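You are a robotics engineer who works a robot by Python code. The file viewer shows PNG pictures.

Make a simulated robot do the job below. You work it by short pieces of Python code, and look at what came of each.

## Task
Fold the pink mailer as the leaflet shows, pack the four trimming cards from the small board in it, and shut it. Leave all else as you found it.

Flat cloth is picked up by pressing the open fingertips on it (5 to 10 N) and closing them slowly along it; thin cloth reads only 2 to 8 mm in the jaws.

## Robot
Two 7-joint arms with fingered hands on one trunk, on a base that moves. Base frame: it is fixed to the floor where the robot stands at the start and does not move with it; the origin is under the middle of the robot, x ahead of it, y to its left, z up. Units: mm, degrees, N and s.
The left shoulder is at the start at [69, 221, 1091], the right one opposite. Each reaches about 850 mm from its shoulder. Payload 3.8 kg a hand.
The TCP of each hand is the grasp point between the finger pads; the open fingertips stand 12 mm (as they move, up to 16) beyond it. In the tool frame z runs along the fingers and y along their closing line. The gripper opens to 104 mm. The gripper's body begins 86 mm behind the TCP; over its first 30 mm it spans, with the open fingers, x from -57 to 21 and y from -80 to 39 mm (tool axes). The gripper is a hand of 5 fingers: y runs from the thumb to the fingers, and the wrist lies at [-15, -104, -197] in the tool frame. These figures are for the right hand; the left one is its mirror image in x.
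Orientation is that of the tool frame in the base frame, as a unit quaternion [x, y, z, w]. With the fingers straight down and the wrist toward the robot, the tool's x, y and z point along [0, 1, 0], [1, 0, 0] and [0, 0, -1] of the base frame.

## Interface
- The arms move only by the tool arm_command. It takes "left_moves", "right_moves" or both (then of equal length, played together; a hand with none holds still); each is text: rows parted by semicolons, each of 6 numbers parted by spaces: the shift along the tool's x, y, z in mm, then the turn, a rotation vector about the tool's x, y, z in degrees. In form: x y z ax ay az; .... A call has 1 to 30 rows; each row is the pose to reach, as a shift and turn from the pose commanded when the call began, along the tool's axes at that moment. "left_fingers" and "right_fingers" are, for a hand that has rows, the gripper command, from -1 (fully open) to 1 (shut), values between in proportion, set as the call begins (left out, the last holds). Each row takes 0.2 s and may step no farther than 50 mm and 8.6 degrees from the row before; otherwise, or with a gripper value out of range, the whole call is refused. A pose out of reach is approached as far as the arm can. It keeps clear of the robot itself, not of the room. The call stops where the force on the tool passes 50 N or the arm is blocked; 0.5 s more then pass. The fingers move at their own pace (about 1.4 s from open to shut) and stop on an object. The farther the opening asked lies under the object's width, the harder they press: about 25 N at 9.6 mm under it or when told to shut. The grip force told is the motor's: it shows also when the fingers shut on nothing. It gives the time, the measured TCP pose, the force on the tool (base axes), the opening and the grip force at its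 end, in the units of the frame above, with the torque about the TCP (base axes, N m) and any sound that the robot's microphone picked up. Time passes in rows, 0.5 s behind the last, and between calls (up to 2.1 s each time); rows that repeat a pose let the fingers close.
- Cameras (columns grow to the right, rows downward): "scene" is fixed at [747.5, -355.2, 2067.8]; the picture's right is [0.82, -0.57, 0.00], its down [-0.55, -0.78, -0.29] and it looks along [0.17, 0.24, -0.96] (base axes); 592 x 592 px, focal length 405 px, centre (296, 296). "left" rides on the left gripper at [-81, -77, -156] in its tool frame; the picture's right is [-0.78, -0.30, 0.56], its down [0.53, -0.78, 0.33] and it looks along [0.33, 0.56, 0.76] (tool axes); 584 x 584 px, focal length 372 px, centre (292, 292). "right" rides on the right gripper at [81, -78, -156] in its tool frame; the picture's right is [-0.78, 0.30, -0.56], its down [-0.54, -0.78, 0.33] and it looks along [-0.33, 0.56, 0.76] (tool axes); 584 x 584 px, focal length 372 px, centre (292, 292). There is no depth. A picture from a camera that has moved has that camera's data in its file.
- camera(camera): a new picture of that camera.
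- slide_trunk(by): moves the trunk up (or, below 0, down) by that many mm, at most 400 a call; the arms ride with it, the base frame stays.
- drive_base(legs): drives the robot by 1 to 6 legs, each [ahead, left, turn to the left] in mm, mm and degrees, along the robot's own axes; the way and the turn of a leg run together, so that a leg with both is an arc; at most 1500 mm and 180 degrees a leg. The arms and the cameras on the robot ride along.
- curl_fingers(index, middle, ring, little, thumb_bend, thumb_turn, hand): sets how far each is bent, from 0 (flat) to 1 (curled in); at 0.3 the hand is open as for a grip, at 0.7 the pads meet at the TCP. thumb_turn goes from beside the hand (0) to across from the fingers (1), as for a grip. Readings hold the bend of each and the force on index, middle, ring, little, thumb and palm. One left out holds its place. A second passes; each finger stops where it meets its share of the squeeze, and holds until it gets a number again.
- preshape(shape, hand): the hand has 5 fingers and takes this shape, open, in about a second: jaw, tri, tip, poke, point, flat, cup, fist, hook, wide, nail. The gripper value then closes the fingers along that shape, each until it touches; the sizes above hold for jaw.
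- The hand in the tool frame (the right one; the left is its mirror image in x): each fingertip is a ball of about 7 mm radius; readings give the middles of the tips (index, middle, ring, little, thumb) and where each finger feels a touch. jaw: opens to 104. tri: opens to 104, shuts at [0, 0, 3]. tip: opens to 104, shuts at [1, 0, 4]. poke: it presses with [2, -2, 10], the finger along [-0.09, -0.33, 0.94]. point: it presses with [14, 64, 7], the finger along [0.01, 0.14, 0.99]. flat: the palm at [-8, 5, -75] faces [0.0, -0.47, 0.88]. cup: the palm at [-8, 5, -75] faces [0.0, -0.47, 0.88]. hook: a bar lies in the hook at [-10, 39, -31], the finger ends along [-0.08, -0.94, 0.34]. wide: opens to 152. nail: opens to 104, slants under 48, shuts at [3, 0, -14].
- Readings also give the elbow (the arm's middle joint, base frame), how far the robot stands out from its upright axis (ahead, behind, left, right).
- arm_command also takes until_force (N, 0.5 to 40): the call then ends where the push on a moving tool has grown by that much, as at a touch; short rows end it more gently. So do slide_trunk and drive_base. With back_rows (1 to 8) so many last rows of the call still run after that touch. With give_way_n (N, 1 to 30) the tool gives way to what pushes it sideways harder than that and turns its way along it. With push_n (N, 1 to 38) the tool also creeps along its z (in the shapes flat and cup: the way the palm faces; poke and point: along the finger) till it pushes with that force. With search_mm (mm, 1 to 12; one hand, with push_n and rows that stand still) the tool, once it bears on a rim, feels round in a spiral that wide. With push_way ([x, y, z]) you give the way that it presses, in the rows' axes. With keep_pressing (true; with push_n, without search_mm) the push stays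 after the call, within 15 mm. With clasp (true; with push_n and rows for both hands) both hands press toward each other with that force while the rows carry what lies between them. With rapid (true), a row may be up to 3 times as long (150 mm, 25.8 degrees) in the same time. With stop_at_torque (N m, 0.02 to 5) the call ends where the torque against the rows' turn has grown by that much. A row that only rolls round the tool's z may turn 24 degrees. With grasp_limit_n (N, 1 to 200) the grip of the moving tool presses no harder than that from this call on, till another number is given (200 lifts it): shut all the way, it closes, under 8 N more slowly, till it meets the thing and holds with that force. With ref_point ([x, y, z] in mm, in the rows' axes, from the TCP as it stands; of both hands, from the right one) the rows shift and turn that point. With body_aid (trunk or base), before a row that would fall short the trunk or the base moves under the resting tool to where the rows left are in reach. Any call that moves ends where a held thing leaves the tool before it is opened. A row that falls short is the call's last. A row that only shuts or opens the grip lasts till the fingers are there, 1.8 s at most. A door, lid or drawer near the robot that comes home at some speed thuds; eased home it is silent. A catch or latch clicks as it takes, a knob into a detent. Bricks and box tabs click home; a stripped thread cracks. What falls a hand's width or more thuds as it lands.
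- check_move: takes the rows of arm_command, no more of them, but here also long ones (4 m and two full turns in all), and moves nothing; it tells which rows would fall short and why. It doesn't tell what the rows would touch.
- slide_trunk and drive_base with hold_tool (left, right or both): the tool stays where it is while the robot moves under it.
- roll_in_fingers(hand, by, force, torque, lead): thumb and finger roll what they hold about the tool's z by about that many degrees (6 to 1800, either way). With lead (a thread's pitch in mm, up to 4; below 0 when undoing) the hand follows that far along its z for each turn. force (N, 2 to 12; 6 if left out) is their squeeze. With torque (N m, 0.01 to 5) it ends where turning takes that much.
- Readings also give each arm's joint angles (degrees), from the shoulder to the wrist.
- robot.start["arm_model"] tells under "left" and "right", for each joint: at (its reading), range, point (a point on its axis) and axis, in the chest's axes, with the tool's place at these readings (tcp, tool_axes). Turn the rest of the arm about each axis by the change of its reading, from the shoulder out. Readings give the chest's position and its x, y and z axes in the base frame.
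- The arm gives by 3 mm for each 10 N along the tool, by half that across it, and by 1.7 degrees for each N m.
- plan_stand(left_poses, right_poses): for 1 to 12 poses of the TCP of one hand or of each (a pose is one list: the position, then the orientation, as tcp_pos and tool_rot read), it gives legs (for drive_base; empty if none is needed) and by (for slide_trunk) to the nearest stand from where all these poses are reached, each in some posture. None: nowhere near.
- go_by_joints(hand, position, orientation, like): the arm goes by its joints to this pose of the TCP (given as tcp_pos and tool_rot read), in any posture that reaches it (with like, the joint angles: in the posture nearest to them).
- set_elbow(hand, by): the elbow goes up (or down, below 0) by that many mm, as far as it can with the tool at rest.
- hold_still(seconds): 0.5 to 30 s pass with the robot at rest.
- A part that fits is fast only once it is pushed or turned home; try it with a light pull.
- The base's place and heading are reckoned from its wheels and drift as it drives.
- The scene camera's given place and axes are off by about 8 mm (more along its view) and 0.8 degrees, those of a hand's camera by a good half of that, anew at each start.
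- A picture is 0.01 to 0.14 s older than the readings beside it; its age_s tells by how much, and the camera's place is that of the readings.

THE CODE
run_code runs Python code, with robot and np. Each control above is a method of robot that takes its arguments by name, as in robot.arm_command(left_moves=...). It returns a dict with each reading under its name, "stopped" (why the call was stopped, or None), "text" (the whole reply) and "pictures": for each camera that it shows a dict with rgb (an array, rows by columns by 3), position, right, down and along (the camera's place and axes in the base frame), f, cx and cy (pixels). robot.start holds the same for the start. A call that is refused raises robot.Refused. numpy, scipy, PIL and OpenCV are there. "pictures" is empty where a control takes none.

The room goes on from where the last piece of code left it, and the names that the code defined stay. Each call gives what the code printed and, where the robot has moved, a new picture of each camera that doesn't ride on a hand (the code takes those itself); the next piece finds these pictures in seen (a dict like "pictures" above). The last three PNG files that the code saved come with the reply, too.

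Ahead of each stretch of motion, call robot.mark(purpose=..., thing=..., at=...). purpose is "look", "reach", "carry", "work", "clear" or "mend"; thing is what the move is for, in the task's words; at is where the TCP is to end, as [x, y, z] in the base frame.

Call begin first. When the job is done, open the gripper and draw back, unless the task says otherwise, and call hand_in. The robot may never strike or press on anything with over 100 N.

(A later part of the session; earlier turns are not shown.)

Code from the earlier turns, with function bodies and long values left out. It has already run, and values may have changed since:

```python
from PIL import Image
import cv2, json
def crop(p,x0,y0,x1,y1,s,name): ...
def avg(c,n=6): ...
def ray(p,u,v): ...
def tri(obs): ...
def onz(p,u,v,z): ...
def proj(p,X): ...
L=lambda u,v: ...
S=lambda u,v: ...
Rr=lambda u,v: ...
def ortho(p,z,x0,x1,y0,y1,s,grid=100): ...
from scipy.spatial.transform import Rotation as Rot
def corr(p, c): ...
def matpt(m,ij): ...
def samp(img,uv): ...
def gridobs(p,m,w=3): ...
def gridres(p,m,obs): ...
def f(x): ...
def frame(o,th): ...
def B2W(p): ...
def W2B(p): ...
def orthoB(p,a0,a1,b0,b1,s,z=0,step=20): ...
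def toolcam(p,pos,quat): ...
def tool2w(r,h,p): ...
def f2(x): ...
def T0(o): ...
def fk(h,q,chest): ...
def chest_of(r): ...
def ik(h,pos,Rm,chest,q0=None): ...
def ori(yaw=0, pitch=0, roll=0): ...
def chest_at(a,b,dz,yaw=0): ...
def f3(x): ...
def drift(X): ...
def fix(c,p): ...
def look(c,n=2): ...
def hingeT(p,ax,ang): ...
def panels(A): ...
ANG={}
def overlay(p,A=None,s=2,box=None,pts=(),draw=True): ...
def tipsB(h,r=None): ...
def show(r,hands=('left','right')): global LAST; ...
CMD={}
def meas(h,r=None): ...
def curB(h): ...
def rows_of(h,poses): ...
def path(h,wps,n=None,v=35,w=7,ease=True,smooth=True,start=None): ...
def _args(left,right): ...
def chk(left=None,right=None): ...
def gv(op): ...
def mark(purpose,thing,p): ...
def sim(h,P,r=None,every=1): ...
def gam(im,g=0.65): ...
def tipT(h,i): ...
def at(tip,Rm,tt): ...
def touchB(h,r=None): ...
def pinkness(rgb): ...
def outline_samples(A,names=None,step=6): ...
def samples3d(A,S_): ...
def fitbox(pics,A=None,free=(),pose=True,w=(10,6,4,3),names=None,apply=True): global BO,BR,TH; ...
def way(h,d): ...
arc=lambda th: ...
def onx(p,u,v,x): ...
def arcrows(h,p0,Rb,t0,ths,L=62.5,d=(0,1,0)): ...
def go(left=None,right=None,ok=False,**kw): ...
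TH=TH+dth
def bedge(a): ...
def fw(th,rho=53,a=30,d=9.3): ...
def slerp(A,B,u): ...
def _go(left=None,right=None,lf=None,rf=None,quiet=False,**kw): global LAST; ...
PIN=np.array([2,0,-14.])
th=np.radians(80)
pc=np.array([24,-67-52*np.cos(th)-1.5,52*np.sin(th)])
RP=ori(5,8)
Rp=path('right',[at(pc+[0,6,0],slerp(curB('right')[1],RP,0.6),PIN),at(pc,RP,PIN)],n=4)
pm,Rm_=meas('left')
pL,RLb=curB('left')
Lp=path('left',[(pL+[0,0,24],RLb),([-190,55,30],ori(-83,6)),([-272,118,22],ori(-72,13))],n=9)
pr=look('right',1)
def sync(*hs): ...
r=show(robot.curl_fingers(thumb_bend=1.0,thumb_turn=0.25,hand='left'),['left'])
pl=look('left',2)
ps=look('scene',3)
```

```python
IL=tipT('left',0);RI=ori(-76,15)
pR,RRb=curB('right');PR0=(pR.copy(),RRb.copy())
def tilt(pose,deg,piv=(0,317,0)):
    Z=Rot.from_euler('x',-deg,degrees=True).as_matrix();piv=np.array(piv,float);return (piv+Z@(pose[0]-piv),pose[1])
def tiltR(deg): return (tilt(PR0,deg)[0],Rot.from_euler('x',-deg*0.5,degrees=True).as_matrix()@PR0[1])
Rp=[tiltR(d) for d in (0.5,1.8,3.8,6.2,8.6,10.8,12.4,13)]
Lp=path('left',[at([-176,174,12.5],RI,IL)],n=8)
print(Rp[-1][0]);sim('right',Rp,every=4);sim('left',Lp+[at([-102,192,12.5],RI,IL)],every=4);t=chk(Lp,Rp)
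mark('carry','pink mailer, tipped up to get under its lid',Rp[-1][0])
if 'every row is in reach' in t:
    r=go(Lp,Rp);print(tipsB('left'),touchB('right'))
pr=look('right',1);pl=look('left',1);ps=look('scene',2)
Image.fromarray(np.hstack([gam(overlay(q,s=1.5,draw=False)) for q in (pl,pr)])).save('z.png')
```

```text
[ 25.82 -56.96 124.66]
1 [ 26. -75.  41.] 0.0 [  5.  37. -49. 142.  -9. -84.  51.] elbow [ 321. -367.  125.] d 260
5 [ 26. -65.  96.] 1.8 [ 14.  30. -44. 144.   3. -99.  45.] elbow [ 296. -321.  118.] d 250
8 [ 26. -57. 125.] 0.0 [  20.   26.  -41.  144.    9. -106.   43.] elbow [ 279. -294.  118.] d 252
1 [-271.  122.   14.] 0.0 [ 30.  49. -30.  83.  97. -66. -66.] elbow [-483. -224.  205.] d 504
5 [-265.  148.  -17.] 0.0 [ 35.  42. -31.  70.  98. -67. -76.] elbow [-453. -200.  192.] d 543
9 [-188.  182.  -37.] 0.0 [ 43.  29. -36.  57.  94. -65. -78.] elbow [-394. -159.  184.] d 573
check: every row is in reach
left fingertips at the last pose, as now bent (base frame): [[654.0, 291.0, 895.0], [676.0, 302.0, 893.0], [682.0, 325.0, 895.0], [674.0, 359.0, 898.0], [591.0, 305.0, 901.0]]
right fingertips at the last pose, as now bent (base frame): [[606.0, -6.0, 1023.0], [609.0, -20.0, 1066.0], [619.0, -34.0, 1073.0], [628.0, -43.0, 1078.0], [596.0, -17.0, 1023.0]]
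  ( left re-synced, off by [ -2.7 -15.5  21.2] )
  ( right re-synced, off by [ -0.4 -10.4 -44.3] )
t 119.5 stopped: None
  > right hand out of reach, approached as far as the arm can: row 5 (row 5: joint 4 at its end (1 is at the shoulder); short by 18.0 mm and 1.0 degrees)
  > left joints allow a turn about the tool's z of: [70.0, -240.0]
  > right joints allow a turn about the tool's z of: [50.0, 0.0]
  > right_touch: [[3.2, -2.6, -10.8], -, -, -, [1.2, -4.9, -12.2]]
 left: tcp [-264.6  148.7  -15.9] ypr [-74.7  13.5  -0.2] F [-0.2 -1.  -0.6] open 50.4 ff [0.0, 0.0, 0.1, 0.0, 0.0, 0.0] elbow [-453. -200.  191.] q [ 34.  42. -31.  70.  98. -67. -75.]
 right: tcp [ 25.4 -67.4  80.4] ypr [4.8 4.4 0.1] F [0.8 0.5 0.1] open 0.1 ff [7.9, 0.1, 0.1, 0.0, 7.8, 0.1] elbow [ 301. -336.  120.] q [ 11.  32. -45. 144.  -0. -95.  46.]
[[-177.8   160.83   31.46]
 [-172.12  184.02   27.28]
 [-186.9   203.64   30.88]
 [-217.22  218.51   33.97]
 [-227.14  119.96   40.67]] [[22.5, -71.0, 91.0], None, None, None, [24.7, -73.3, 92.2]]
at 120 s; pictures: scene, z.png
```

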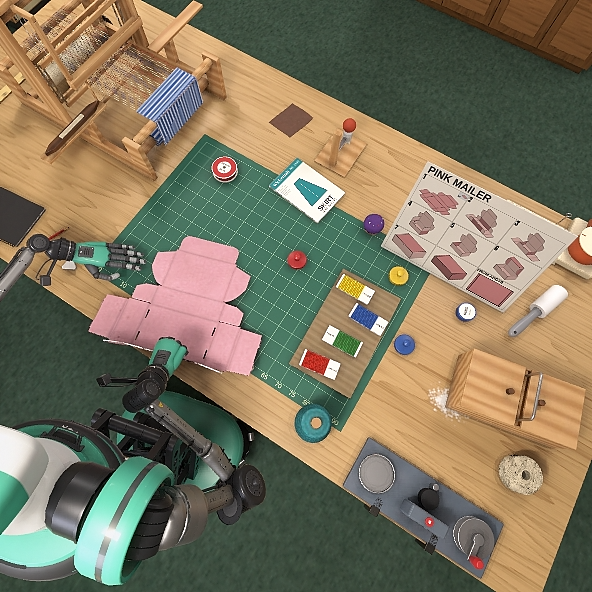

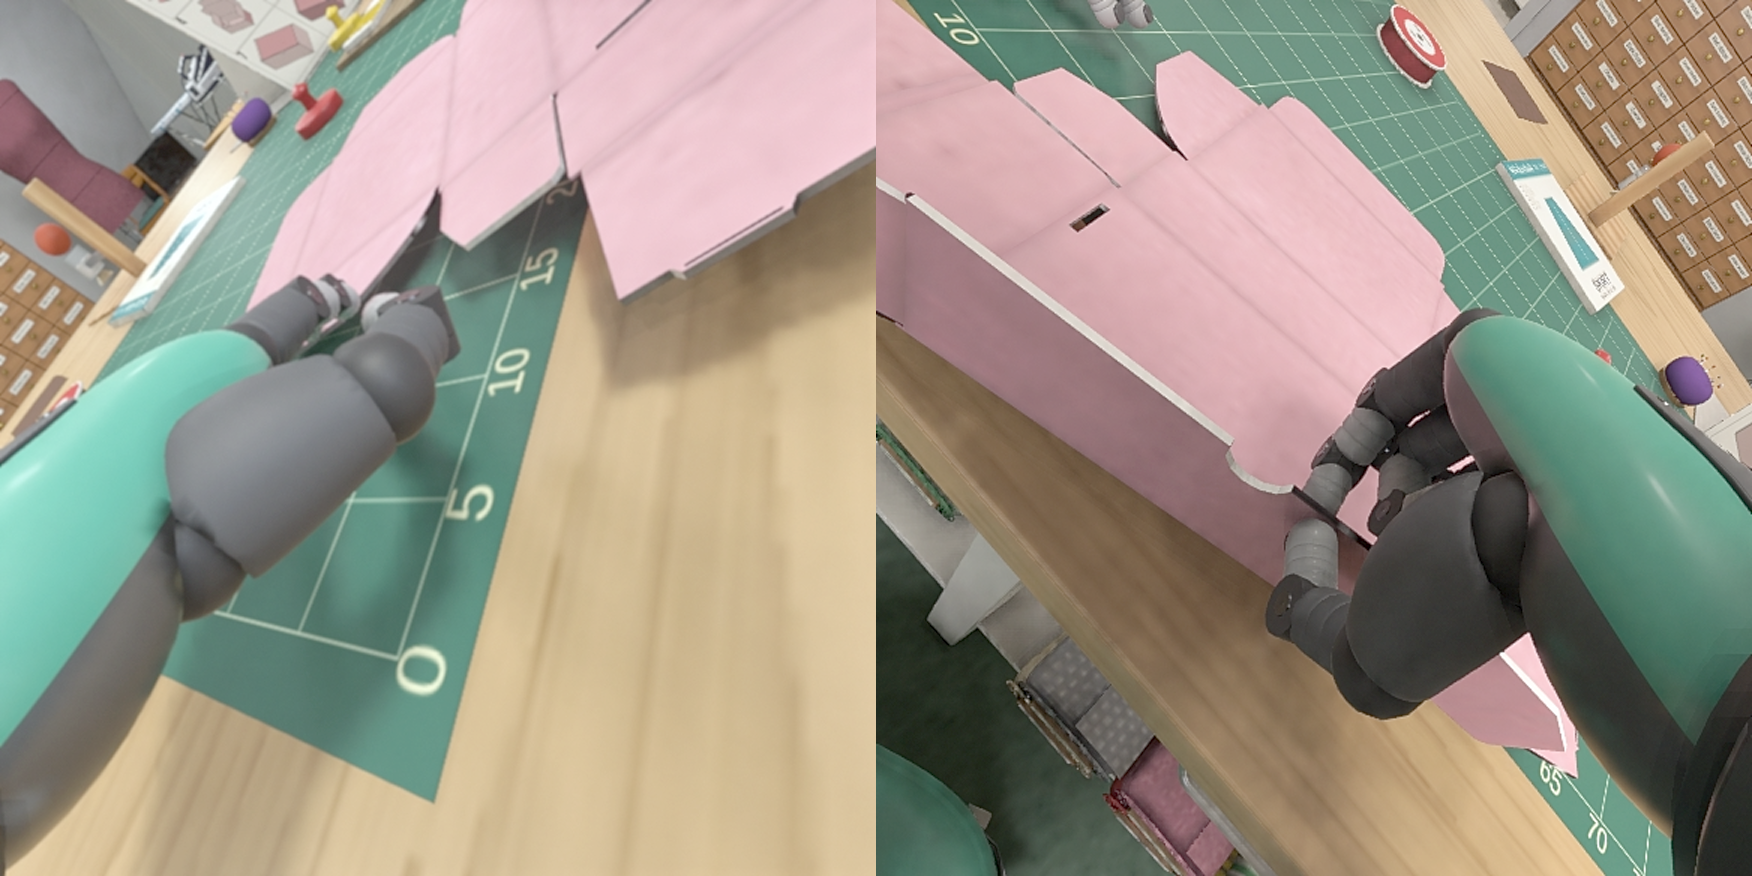

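```python
_panels=panels
def panels(A):
    O=_panels(A)
    if A.get('tilt',0) or A.get('roll',0) or A.get('lift',0):
        Z=Rot.from_euler('xy',[-A.get('tilt',0),A.get('roll',0)],degrees=True).as_matrix();piv=np.array([0,A.get('piv',317),0.])
        O={n:piv+(P-piv)@Z.T+[0,0,A.get('lift',0)] for n,P in O.items()}
    return O
x=fitbox([pl,pr,ps],dict(ANG,tilt=6,front=80),free=('tilt','roll','front'),apply=False)
pe=tilt(PR0,12.5)[0]+[0,4,0];Re=ori(5,-5)
Rp=path('right',[(pe+PR0[1]@PIN*0+ (Rot.from_euler('x',-12.5,degrees=True).as_matrix()@PR0[1]@PIN-Re@PIN),Re)],n=5)
Lp=path('left',[at([-176,174,12.5],RI,IL)],n=5)
sim('right',Rp);t=chk(Lp,Rp)
if 'every row is in reach' in t:
    r=go(Lp,Rp);print(tipsB('left'),touchB('right'))
pr=look('right',1);pl=look('left',1);ps=look('scene',2)
x=fitbox([pl,pr,ps],dict(ANG,tilt=12,front=80),free=('tilt','roll','front'),apply=False,w=(14,8,5,3))
A_=dict(ANG,tilt=x[3],roll=x[4],front=x[5])
Image.fromarray(np.hstack([gam(overlay(q,A_,s=1.5)) for q in (pl,pr)])).save('z.png')
```

```text
fit [-2.2 -2.  -0.5] {'tilt': 5.0, 'roll': 0.0, 'front': 80.0} n [98, 131, 270] med 0.42
1 [ 26. -65.  87.] 0.0 [ 13.  30. -44. 143.   3. -98.  45.] elbow [ 295. -326.  116.] d 254
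2 [ 26. -62.  96.] 0.0 [  16.   28.  -42.  143.    6. -102.   44.] elbow [ 286. -314.  115.] d 258
3 [ 26. -59. 106.] 0.0 [  18.   26.  -41.  141.    9. -106.   42.] elbow [ 277. -300.  115.] d 263
4 [ 26. -56. 114.] 0.0 [  21.   24.  -40.  140.   12. -109.   41.] elbow [ 269. -287.  116.] d 269
5 [ 26. -54. 121.] 0.0 [  22.   22.  -39.  139.   14. -112.   41.] elbow [ 262. -277.  118.] d 275
check: every row is in reach
left fingertips at the last pose, as now bent (base frame): [[653.0, 290.0, 894.0], [675.0, 302.0, 892.0], [680.0, 325.0, 894.0], [673.0, 358.0, 897.0], [589.0, 304.0, 903.0]]
right fingertips at the last pose, as now bent (base frame): [[608.0, -4.0, 1016.0], [615.0, -14.0, 1061.0], [626.0, -26.0, 1068.0], [634.0, -35.0, 1073.0], [599.0, -15.0, 1019.0]]
t 121.0 stopped: None
  > left joints allow a turn about the tool's z of: [40.0, -230.0]
  > right joints allow a turn about the tool's z of: [10.0, -240.0]
  > right_touch: [[3.2, -1.5, -9.8], -, -, -, [0.8, -5.1, -13.4]]
 left: tcp [-262.   163.6  -35.9] ypr [-76.2  15.    0. ] F [-0.  -0.4 -0.1] open 50.1 ff [0.0, 0.0, 0.1, 0.0, 0.1, 0.1] elbow [-431. -183.  187.] q [ 38.  37. -31.  60.  98. -69. -82.]
 right: tcp [ 26.2 -55.3 120.8] ypr [ 4.6 -5.   0.3] F [ 0.1  0.  -0.4] open 0.1 ff [8.1, 0.1, 0.0, 0.0, 7.9, 0.1] elbow [ 263. -276.  120.] q [  22.   23.  -39.  139.   14. -112.   42.]
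[[-176.02  173.07   13.61]
 [-169.67  196.15    9.8 ]
 [-184.05  216.1    13.25]
 [-214.13  232.18   16.  ]
 [-226.56  133.35   21.24]] [[23.2, -56.2, 130.7], None, None, None, [25.8, -59.3, 134.6]]
fit [-2.6 -1.6 -0.5] {'tilt': 11.0, 'roll': -1.0, 'front': 72.0} n [116, 129, 274] med 0.47
at 121 s; pictures: scene, z.png
```

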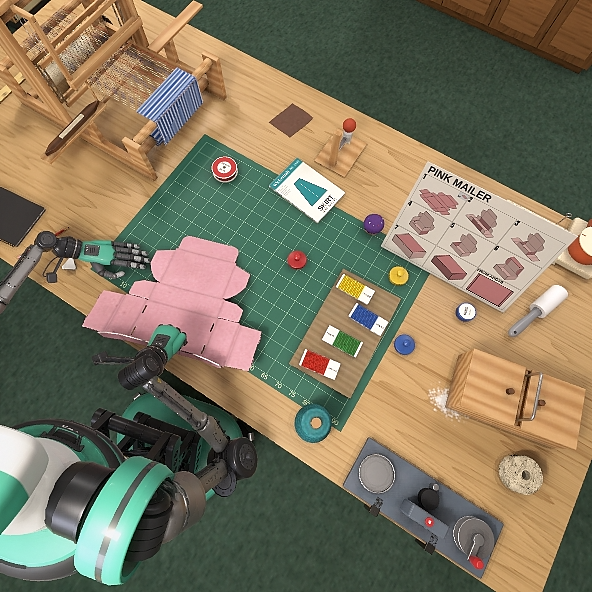

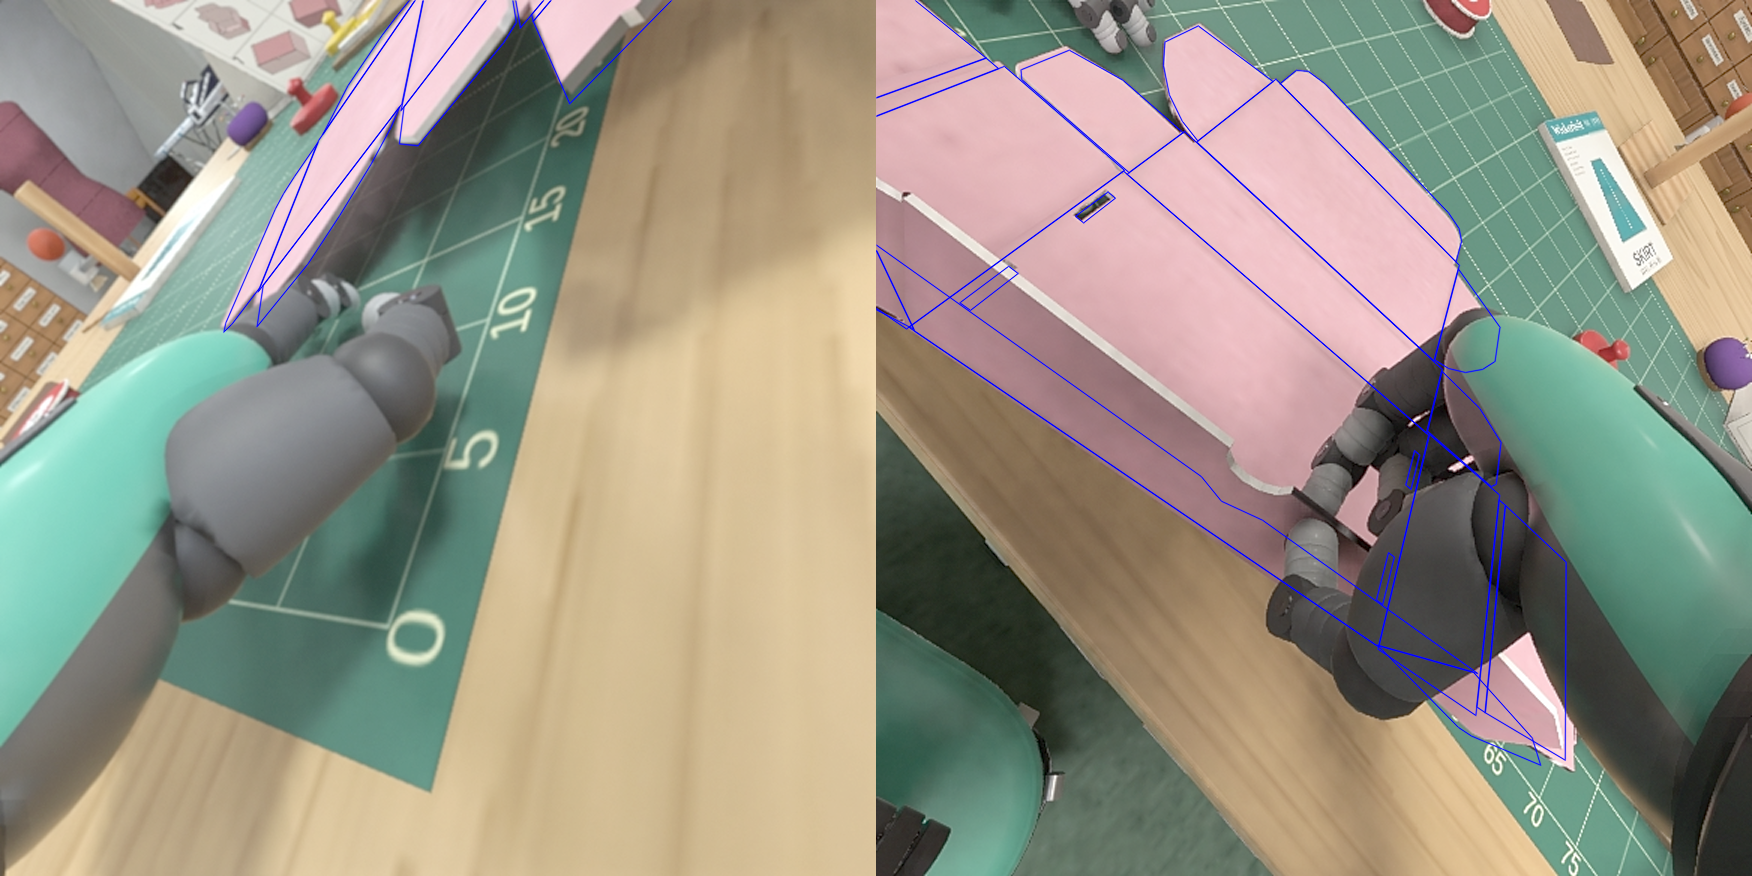

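```python
Lp=path('left',[at([-167,175,8.8],RI,IL),at([-105,186,8.8],RI,IL)],n=8)
mark('reach','lid of the pink mailer',Lp[-1][0])
r=go(Lp);print(tipsB('left'),touchB('left'),touchB('right'))
pr=look('right',1);pl=look('left',1);ps=look('scene',2)
x=fitbox([pl,pr,ps],dict(ANG,tilt=11,front=80),free=('tilt','roll','lift'),apply=False,w=(14,8,5,3))
A_=dict(ANG,tilt=x[3],roll=x[4],lift=x[5])
Image.fromarray(np.hstack([gam(overlay(q,A_,s=1.5,draw=False)) for q in (pl,pr)])).save('z.png')
```

```text
t 123.1 stopped: None
  > left joints allow a turn about the tool's z of: [30.0, -210.0]
  > left_touch: [-, [11.4, 81.2, -53.1], -, -, -]
  > right_touch: [[7.2, -0.4, -7.9], -, -, -, [1.2, -5.0, -12.9]]
 left: tcp [-191.5  175.7  -41. ] ypr [-76.1  15.    0. ] F [-0.4 -1.  -0.5] open 50.2 ff [0.1, 0.4, 0.0, 0.1, 0.1, 0.0] elbow [-404. -169.  183.] q [ 41.  31. -36.  60.  95. -64. -77.]
[[-105.55  185.3     8.5 ]
 [ -99.24  208.39    4.69]
 [-113.65  228.31    8.13]
 [-143.23  243.34   12.2 ]
 [-156.18  146.17   17.28]] [None, [-131.4, 202.3, 31.3], None, None, None] [[19.2, -55.6, 128.6], None, None, None, [25.6, -59.2, 134.0]]
fit [ 1.3 -5.7 -5.5] {'tilt': 12.0, 'roll': 4.0, 'lift': 7.0} n [270, 108, 227] med 0.77
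at 123 s; pictures: scene, z.png
```

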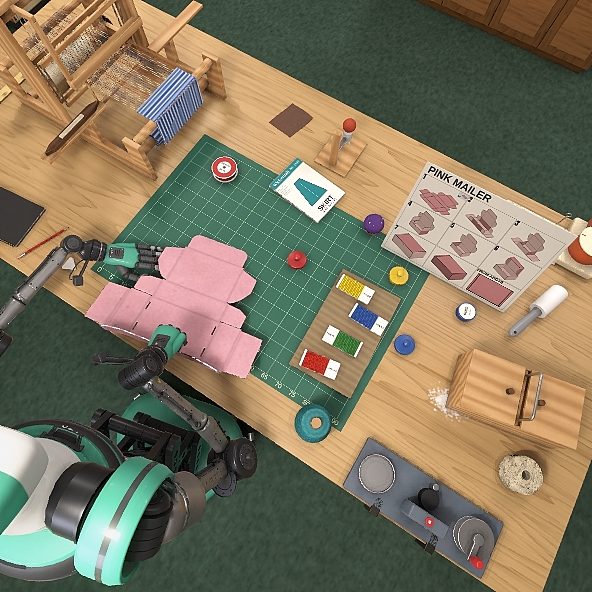

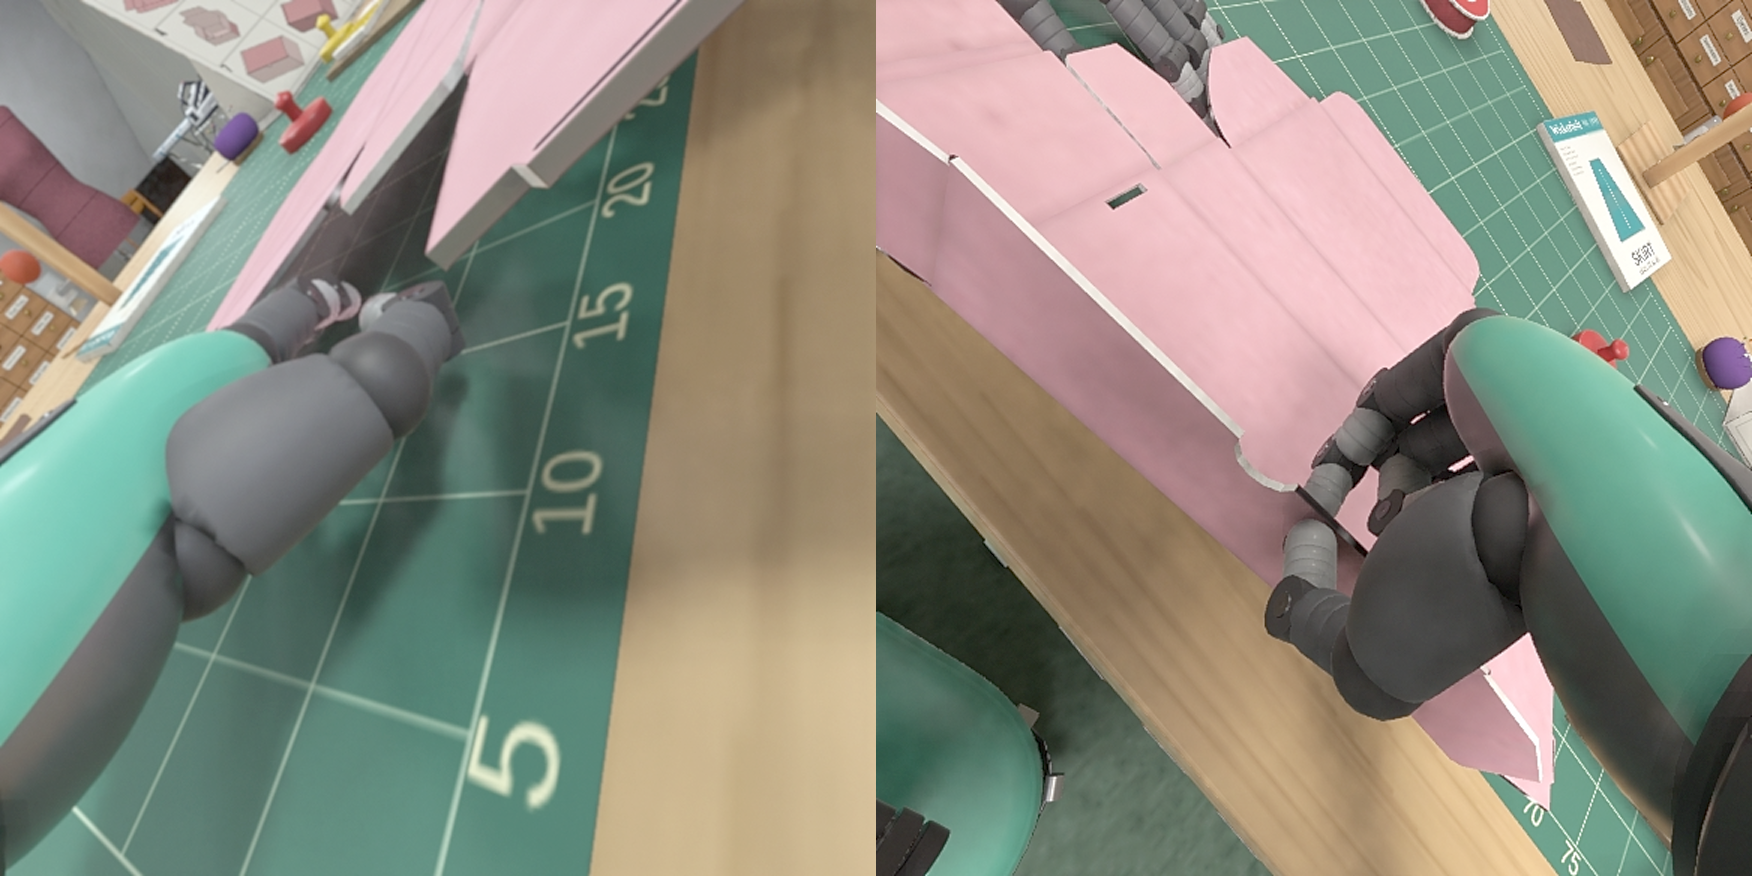

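```python
pN,RN=curB('right');pF=PR0[0]+[22,-6,2.0]
Rp=path('right',[(pN+[6,-5,-25],ori(5,-4)),(pN+[16,-15,-58],ori(5,1)),(pF,ori(5,7))],n=9)
sim('right',Rp,every=2);t=chk(right=Rp)
mark('carry','pink mailer',pF)
r=go(right=Rp);print(touchB('left'),touchB('right'))
pr=look('right',1);pl=look('left',1);ps=look('scene',2)
BO,BR=frame(B2W([22,-6,0]),TH)
x=fitbox([ps],dict(ANG,tilt=-6,piv=-67,front=80),free=('tilt',),apply=False,w=(3,3,3,3,3,3))
x=fitbox([pl,pr,ps],dict(ANG,tilt=-6,piv=-67,front=80),free=('tilt','roll'),w=(14,8,5,3))
Image.fromarray(np.hstack([gam(overlay(q,s=1.5)) for q in (pl,pr)])).save('z.png')
Image.fromarray(overlay(ps,s=4,box=(70,210,290,410))).save('s.png')
```

```text
1 [ 28. -56. 113.] 0.0 [  21.   24.  -39.  139.   13. -110.   42.] elbow [ 270. -284.  118.] d 273
3 [ 33. -60.  94.] 0.0 [  17.   27.  -40.  140.   11. -105.   42.] elbow [ 283. -304.  117.] d 269
5 [ 40. -66.  72.] 0.0 [ 11.  32. -41. 142.   7. -97.  44.] elbow [ 304. -334.  120.] d 260
7 [ 45. -74.  53.] 0.0 [  6.  37. -42. 144.   1. -88.  47.] elbow [ 323. -363.  127.] d 252
9 [ 48. -81.  39.] 2.0 [  4.  42. -46. 144.  -5. -82.  52.] elbow [ 344. -374.  141.] d 250
check: right hand would fall short: row 9 (row 9: joint 4 at its end (1 is at the shoulder); short by 8.0 mm and 2.0 degrees; the last pose is in reach with the trunk moved by 50.0 mm; with body_aid the robot looks for a place from which the rows are in reach)
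right fingertips at the last pose, as now bent (base frame): [[599.0, -39.0, 935.0], [599.0, -57.0, 978.0], [610.0, -70.0, 985.0], [617.0, -80.0, 990.0], [589.0, -51.0, 935.0]]
  ( right re-synced, off by [-1.7  4.7  5.7] )
t 125.4 stopped: None
  > right hand out of reach, approached as far as the arm can: row 9 (row 9: joint 4 at its end (1 is at the shoulder); short by 8.0 mm and 2.0 degrees)
  > right joints allow a turn about the tool's z of: [60.0, 0.0]
  > left_touch: [[-11.4, 86.9, -45.7], -, -, -, -]
  > right_touch: [[6.0, -0.5, -8.6], -, -, -, [1.2, -5.4, -14.3]]
 right: tcp [ 46.1 -76.7  45. ] ypr [ 4.8  5.3 -0.2] F [ 0.3  0.8 -0.4] open 0.1 ff [8.5, 0.0, 0.0, 0.0, 8.4, 0.0] elbow [ 329. -375.  130.] q [  3.  39. -43. 144.  -3. -85.  48.]
[[-118.7, 181.7, 25.3], None, None, None, None] [[40.2, -78.5, 53.5], None, None, None, [45.4, -83.5, 58.7]]
fit [-1.5 -3.1 -3.3] {'tilt': -8.0} n [281] med 0.91
fit [-2.9  1.1 -2.7] {'tilt': -5.0, 'roll': 3.0} n [78, 124, 319] med 0.68
at 125 s; pictures: scene, z.png, s.png
```

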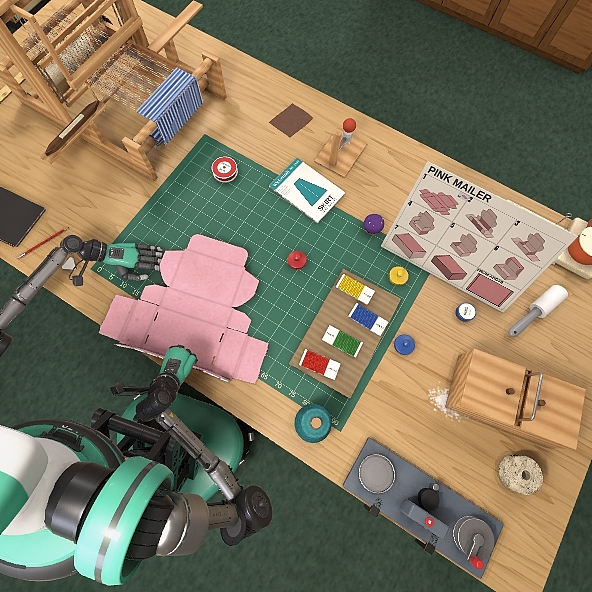

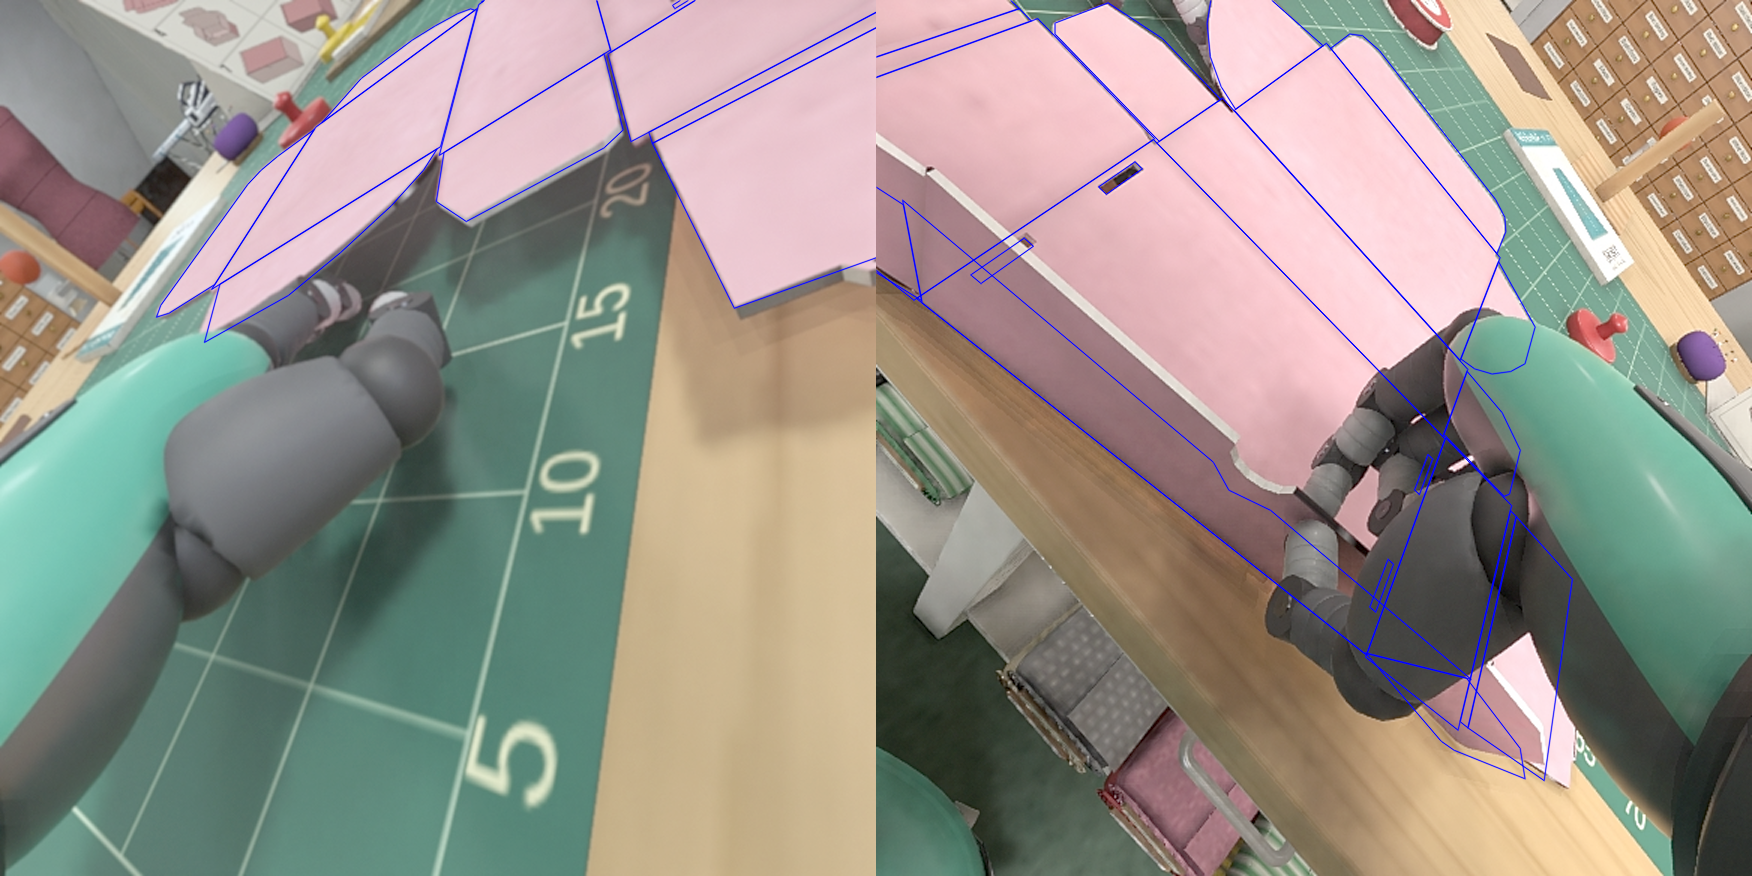

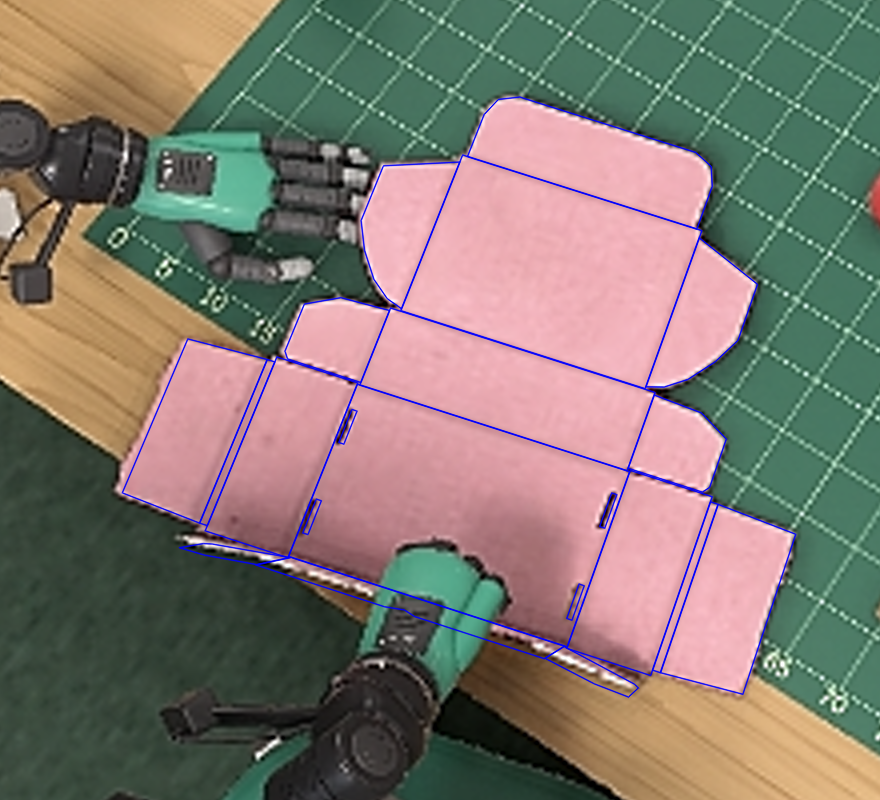

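```python
sync('left');pN,RN=curB('right');print(pN,TH,tipsB('left')[:3])
RH=ori(20,0)
Rp=[(pN,RN)]+path('right',[(pN+[0,4,16],ori(8,0)),([18,-48,84],ori(12,-3)),([12,-14,86],ori(17,-2)),([10,-3,60],RH),([10,-3,20],RH)],n=11)
sim('right',Rp,every=2);t=chk(right=Rp)
mark('reach','floor of the pink mailer',[10,-3,5])
if 'every row is in reach' in t:
    r=go(right=Rp,rf=gv(90));print(tipsB('right')[[0,4]],r['right_fingertips'],touchB('left'),touchB('right'))
pr=look('right',1);pl=look('left',1);ps=look('scene',2)
Image.fromarray(np.hstack([gam(overlay(q,s=1.5)) for q in (pl,pr)])).save('z.png')
```

```text
[ 30.32 -70.46  45.  ] 37.24312902137488 [[-133.49  183.89    8.22]
 [-128.22  207.25    4.42]
 [-143.5   226.5     7.91]]
1 [ 30. -70.  45.] 0.0 [  3.  39. -43. 144.  -3. -85.  48.] elbow [ 326. -355.  130.] d 251
3 [ 30. -67.  60.] 0.0 [  8.  35. -40. 143.   5. -93.  44.] elbow [ 313. -332.  124.] d 255
5 [ 19. -50.  83.] 0.0 [ 16.  30. -39. 140.  13. -99.  39.] elbow [ 292. -296.  121.] d 271
7 [ 12. -16.  86.] 0.0 [ 20.  29. -37. 134.  18. -95.  34.] elbow [ 286. -275.  125.] d 300
9 [10. -3. 59.] 0.0 [ 18.  31. -38. 130.  18. -86.  30.] elbow [ 294. -286.  125.] d 317
11 [10. -3. 33.] 0.0 [ 15.  31. -39. 128.  16. -81.  30.] elbow [ 297. -298.  123.] d 327
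12 [10. -3. 20.] 0.0 [ 14.  32. -40. 127.  15. -79.  30.] elbow [ 298. -302.  122.] d 333
check: every row is in reach
right fingertips at the last pose, as now bent (base frame): [[643.0, 23.0, 915.0], [650.0, 11.0, 960.0], [664.0, 1.0, 967.0], [673.0, -6.0, 972.0], [636.0, 10.0, 918.0]]
t 129.9 stopped: None
  > right joints allow a turn about the tool's z of: [80.0, -220.0]
  > left_touch: [-, [9.1, 95.3, -40.0], -, -, -]
  > right_touch: [[0.3, 52.0, 11.7], -, -, -, -]
 right: tcp [ 8.5 -1.7 17.9] ypr [20.1  0.2  0.2] F [-0.2  0.2  1.4] open 90.9 ff [0.6, 0.1, 0.0, 0.0, 0.1, 0.0] elbow [ 297. -305.  118.] q [ 14.  31. -40. 127.  15. -79.  30.]
[[ -9.56  46.85  14.67]
 [ 26.79 -51.44  15.13]] [[0.2, 51.8, 3.4], [-7.5, -3.0, -47.9], [-25.5, -6.3, -55.4], [-36.5, -10.0, -62.5], [-0.1, -53.0, 2.6]] [None, [-143.0, 202.4, 21.8], None, None, None] [[-9.8, 47.0, 6.4], None, None, None, None]
at 130 s; pictures: scene, z.png
```

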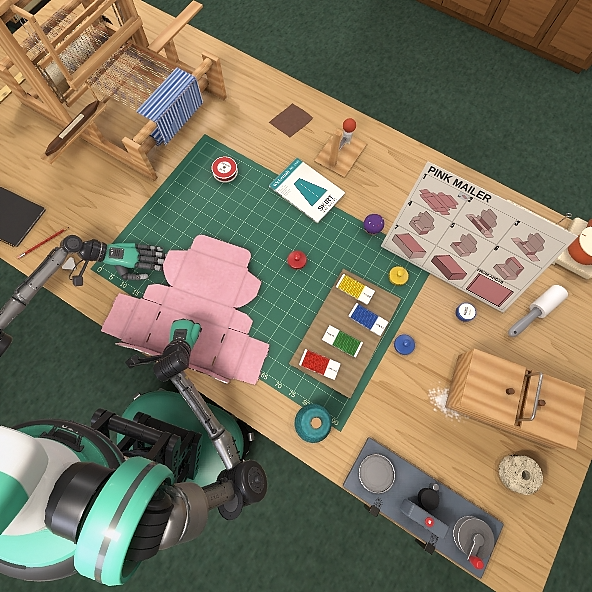

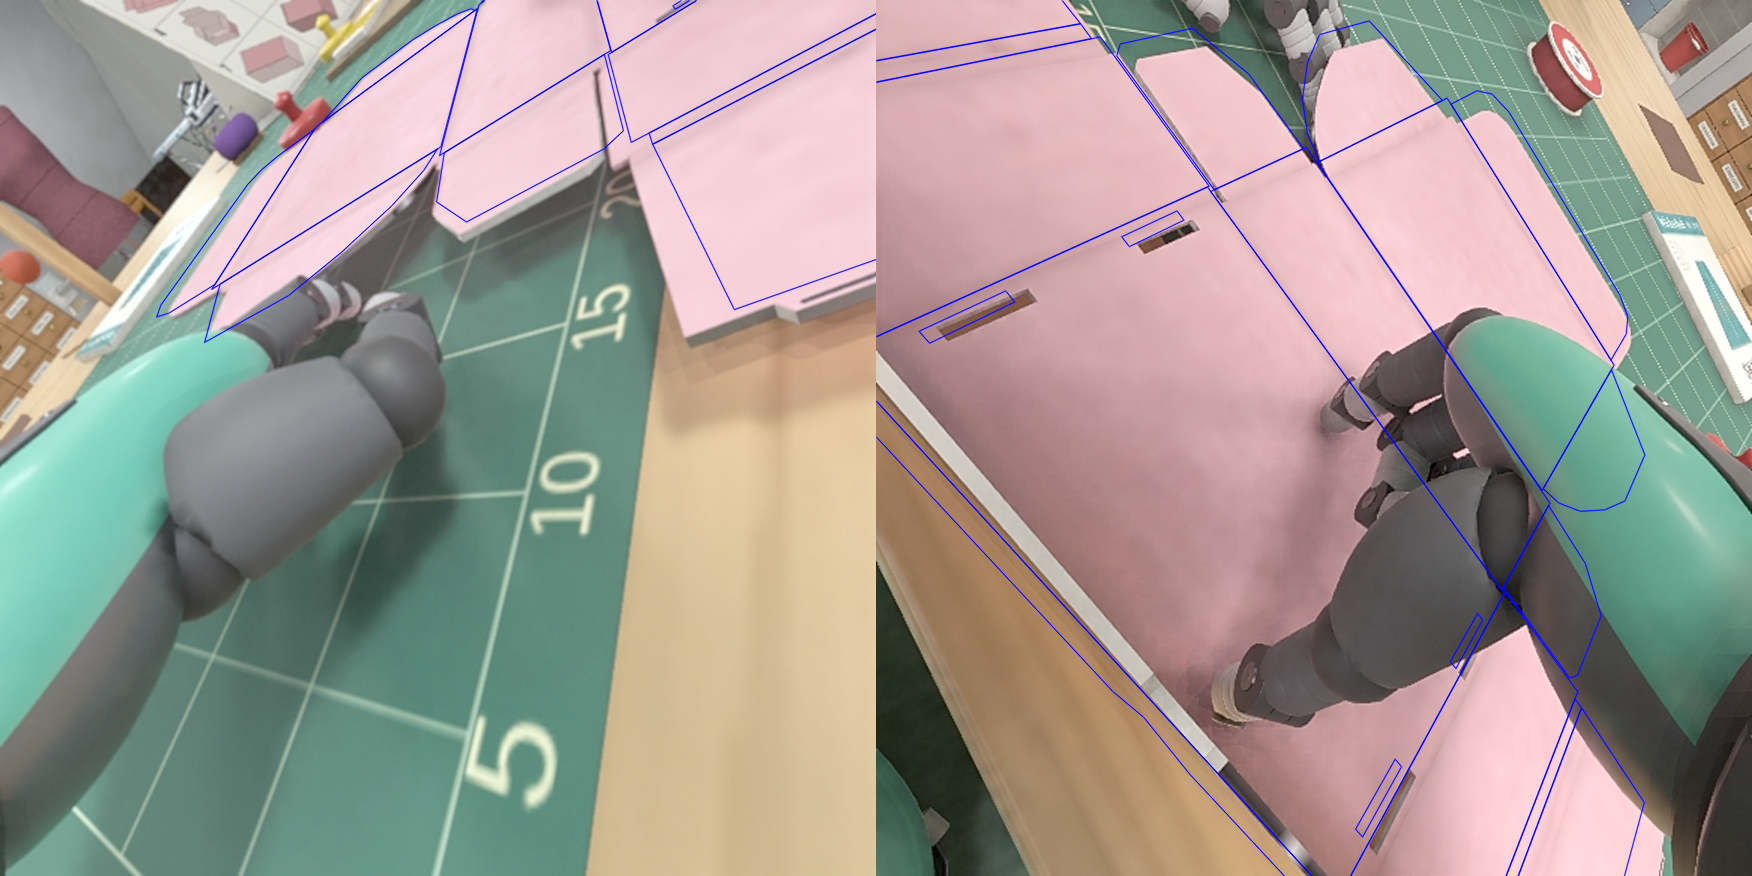

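```python
x=fitbox([ps],dict(ANG,roll=2,tilt=-4,front=80),w=(3,3,3,3,3,3));x=fitbox([pl,pr,ps],free=('tilt','roll'),w=(14,8,5,3))
print(TH,tipsB('left')[:3],tipsB('right')[[0,4]],bedge(-107),bedge(-232))
TR=tipT('right',4);RH2=ori(20,12)
P=path('right',[at([22,-48,11],RH2,TR)],n=3)
mark('work','hold down the pink mailer',P[-1][0])
r=go(right=P)
r=go(right=[curB('right')]*4,push_n=13,push_way=way('right',[0,0,-1]),keep_pressing=True);print(tipsB('right')[[0,4]],touchB('right'),touchB('left'))
pr=look('right',1);pl=look('left',1);ps=look('scene',2)
x=fitbox([pl,pr,ps],free=('tilt','roll'),w=(14,8,5,3));print(tipsB('left')[:3])
Image.fromarray(np.hstack([gam(overlay(q,s=1.5)) for q in (pl,pr)])).save('z.png')
```

```text
fit [ 2.9  0.9 -1.2] {} n [337] med 0.84
fit [-0.3  0.6 -0.3] {'tilt': -4.0, 'roll': 2.0} n [82, 101, 334] med 0.68
35.70724748087073 [[-140.87  178.77    8.01]
 [-136.31  202.27    4.2 ]
 [-152.14  221.06    7.75]] [[-13.39  44.95  14.67]
 [ 25.58 -52.34  15.13]] -82.7593597799999 -53.42843169557269
t 130.9 stopped: None
  > right joints allow a turn about the tool's z of: [80.0, -240.0]
  > left_touch: [-, [8.3, 95.7, -40.4], -, -, -]
  > right_touch: [-, -, -, -, [0.4, -55.6, 10.0]]
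 right: tcp [ 2.7 -0.1 23.2] ypr [20.  12.   0.2] F [ 0.5 -0.3  0.7] open 90.3 ff [0.0, 0.0, 0.1, 0.0, 0.4, 0.0] elbow [ 317. -332.  122.] q [  6.  34. -39. 130.   3. -66.  35.]
t 132.2 stopped: None
  > right joints allow a turn about the tool's z of: [70.0, -240.0]
  > left_mean force: [-0.26, 0.18, -0.79]
  > left_touch: [-, [7.7, 95.6, -38.7], -, -, -]
  > right_mean force: [0.88, 0.5, 10.64]
  > right_touch: [-, -, -, -, [3.2, -60.3, 9.0]]
 right: tcp [ 2.1  0.4 21.7] ypr [19.9 11.1  0.2] F [-0.2  1.8 13.3] open 89.5 ff [0.0, 0.1, 0.0, 0.0, 12.5, 0.0] elbow [ 316. -329.  119.] q [  7.  34. -39. 130.   4. -67.  35.]
[[-15.68  48.73  28.35]
 [ 20.56 -48.33   8.4 ]] [None, None, None, None, [18.6, -54.7, 1.3]] [None, [-149.3, 194.9, 20.5], None, None, None]
fit [ 2.5 -0.8  0.2] {'tilt': -5.0, 'roll': 1.0} n [49, 85, 325] med 0.67
[[-142.11  179.26    7.91]
 [-137.45  202.75    4.1 ]
 [-153.21  221.6     7.65]]
at 132 s; pictures: scene, z.png
```

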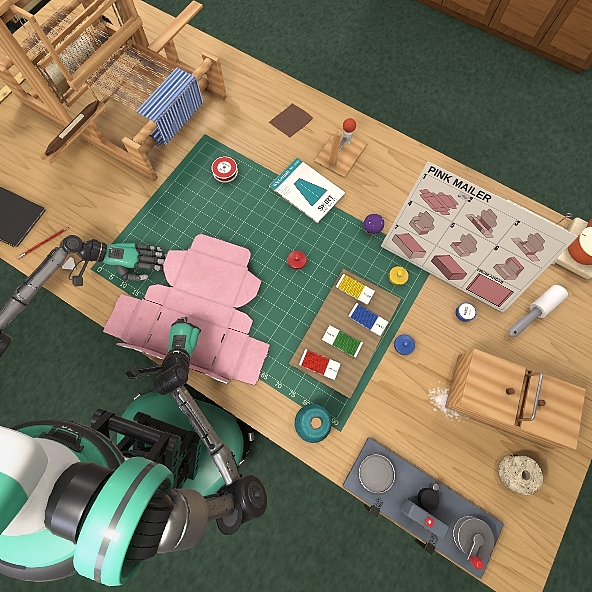

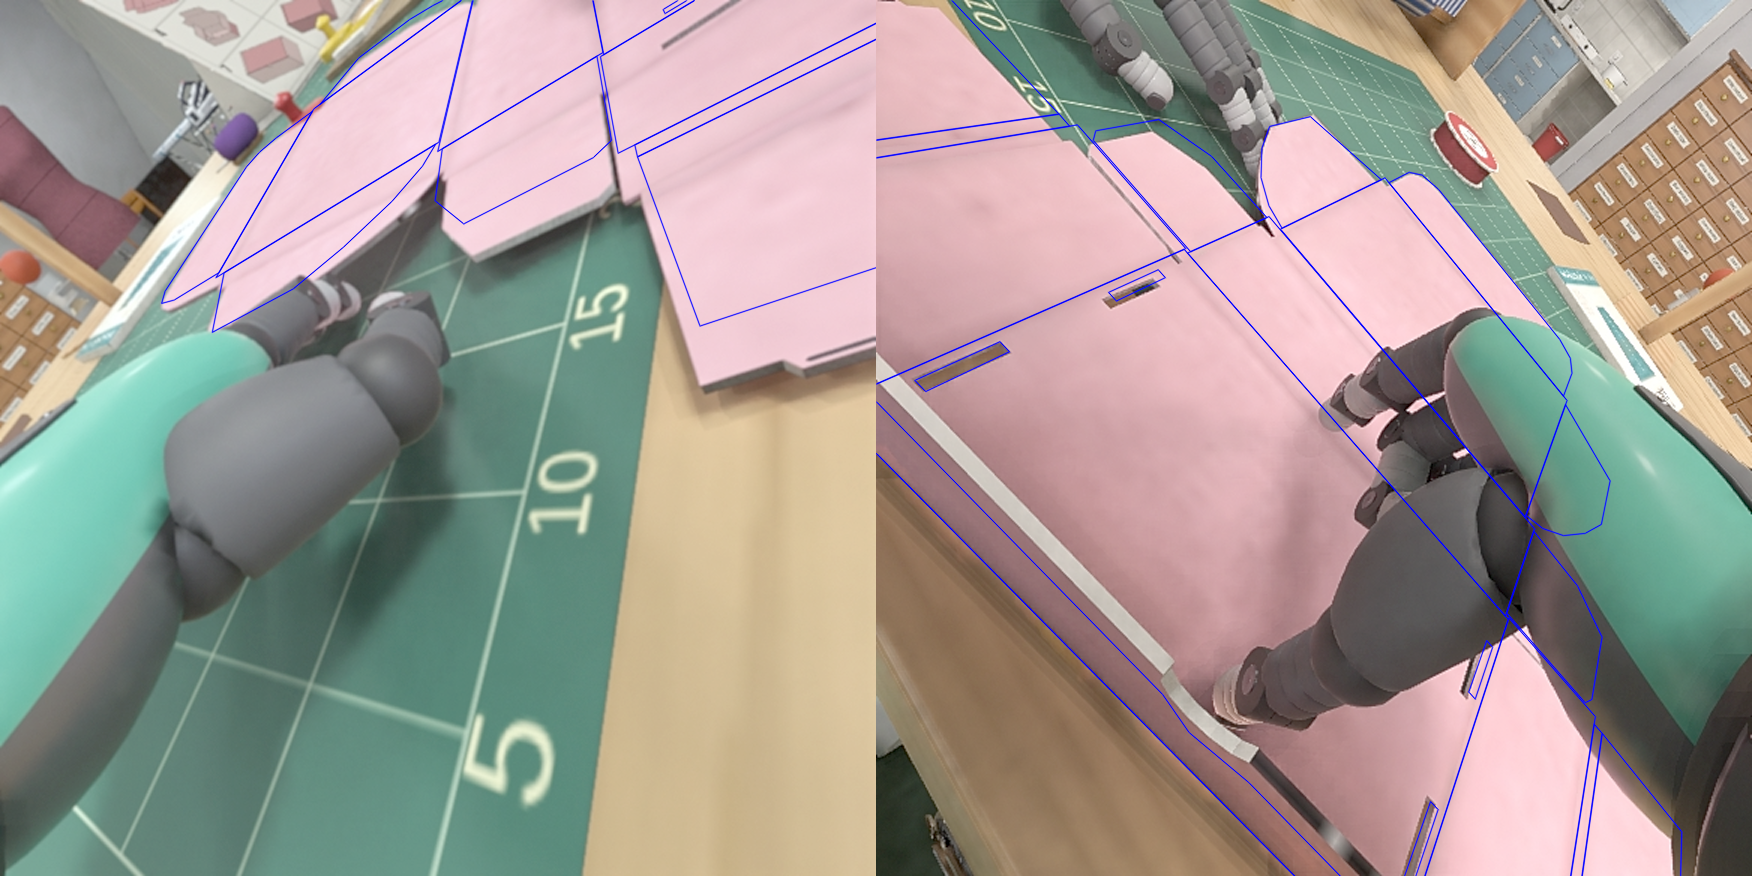

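```python
ANG.update(tilt=0,roll=0,piv=317);sync('left');IL=tipT('left',0)
Lp=path('left',[at([-122,183,11],ori(-77,18),IL),at([-106,186,24],ori(-78,24),IL)],n=6)
sim('left',Lp,every=3);t=chk(Lp)
mark('work','back wall of the pink mailer',Lp[-1][0])
r=go(Lp);print(tipsB('left')[:3],touchB('left'),touchB('right'))
p0,Rb=curB('right');tm=tipT('right',4);Rn=ori(20,-1);pn=p0+Rb@tm-Rn@tm
P=path('right',[(pn,Rn)],n=4)
r=go(right=P+[P[-1]]*3,push_n=22,push_way=way('right',[0,0,-1]),keep_pressing=True);print(tipsB('right')[[0,4]],touchB('right'),touchB('left'),np.array(r['left_mean force'])@BR)
pr=look('right',1);pl=look('left',1);ps=look('scene',2)
x=fitbox([pl,pr,ps],dict(ANG,back=18),free=('back','lid','wL'),w=(14,8,5,3))
Image.fromarray(np.hstack([gam(overlay(q,s=1.5)) for q in (pl,pr)])).save('z.png')
```

```text
1 [-221.  168.  -42.] 0.0 [ 42.  29. -36.  56.  95. -65. -80.] elbow [-406. -183.  183.] d 575
4 [-197.  178.  -42.] 0.0 [ 46.  23. -35.  45.  99. -69. -89.] elbow [-377. -162.  189.] d 595
6 [-184.  181.  -38.] 0.0 [ 47.  21. -34.  42. 101. -70. -92.] elbow [-367. -157.  189.] d 601
check: every row is in reach
left fingertips at the last pose, as now bent (base frame): [[734.0, 218.0, 907.0], [757.0, 227.0, 906.0], [765.0, 250.0, 907.0], [761.0, 284.0, 908.0], [671.0, 237.0, 905.0]]
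t 133.9 stopped: None
  > left joints allow a turn about the tool's z of: [10.0, -50.0]
  > left_touch: [[-13.7, 79.6, -50.5], -, -, -, -]
  > right_touch: [-, -, -, -, [-1.6, -60.2, 9.2]]
 left: tcp [-183.8  182.2  -36.4] ypr [-78.2  24.4   0.1] F [-1.4  0.3 -1.3] open 50.1 ff [1.5, 0.0, 0.1, 0.0, 0.0, 0.0] elbow [-364. -156.  189.] q [ 47.  20. -33.  41. 101. -70. -93.]
[[-106.62  186.75   26.47]
 [ -99.02  209.7    24.64]
 [-113.14  230.03   26.55]] [[-130.4, 179.3, 42.4], None, None, None, None] [None, None, None, None, [22.3, -52.3, 1.2]]
t 135.8 stopped: None
  > right joints allow a turn about the tool's z of: [80.0, -220.0]
  > left_mean force: [0.17, 0.06, -2.58]
  > left_touch: [[-13.7, 79.4, -49.3], -, -, -, -]
  > right_mean force: [0.75, -2.93, 20.71]
  > right_touch: [[2.2, 58.5, 9.2], -, -, -, [1.7, -57.8, 9.1]]
 right: tcp [-0.6  4.2 10. ] ypr [20.2 -0.2  0.3] F [ 2.8 -0.8 23. ] open 88.8 ff [11.4, 0.1, 0.0, 0.0, 11.3, 0.0] elbow [ 289. -292.  117.] q [ 14.  29. -40. 124.  14. -78.  30.]
[[-18.1   54.27   5.9 ]
 [ 16.15 -46.71   6.91]] [[-22.9, 58.2, 0.6], None, None, None, [17.8, -50.7, 1.1]] [[-129.6, 178.6, 41.1], None, None, None, None] [ 0.05  0.17 -2.58]
fit [ 2.3  1.3 -3.5] {'back': 16.0, 'lid': 0.0, 'wL': -6.0} n [54, 91, 335] med 0.81
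at 136 s; pictures: scene, z.png
```

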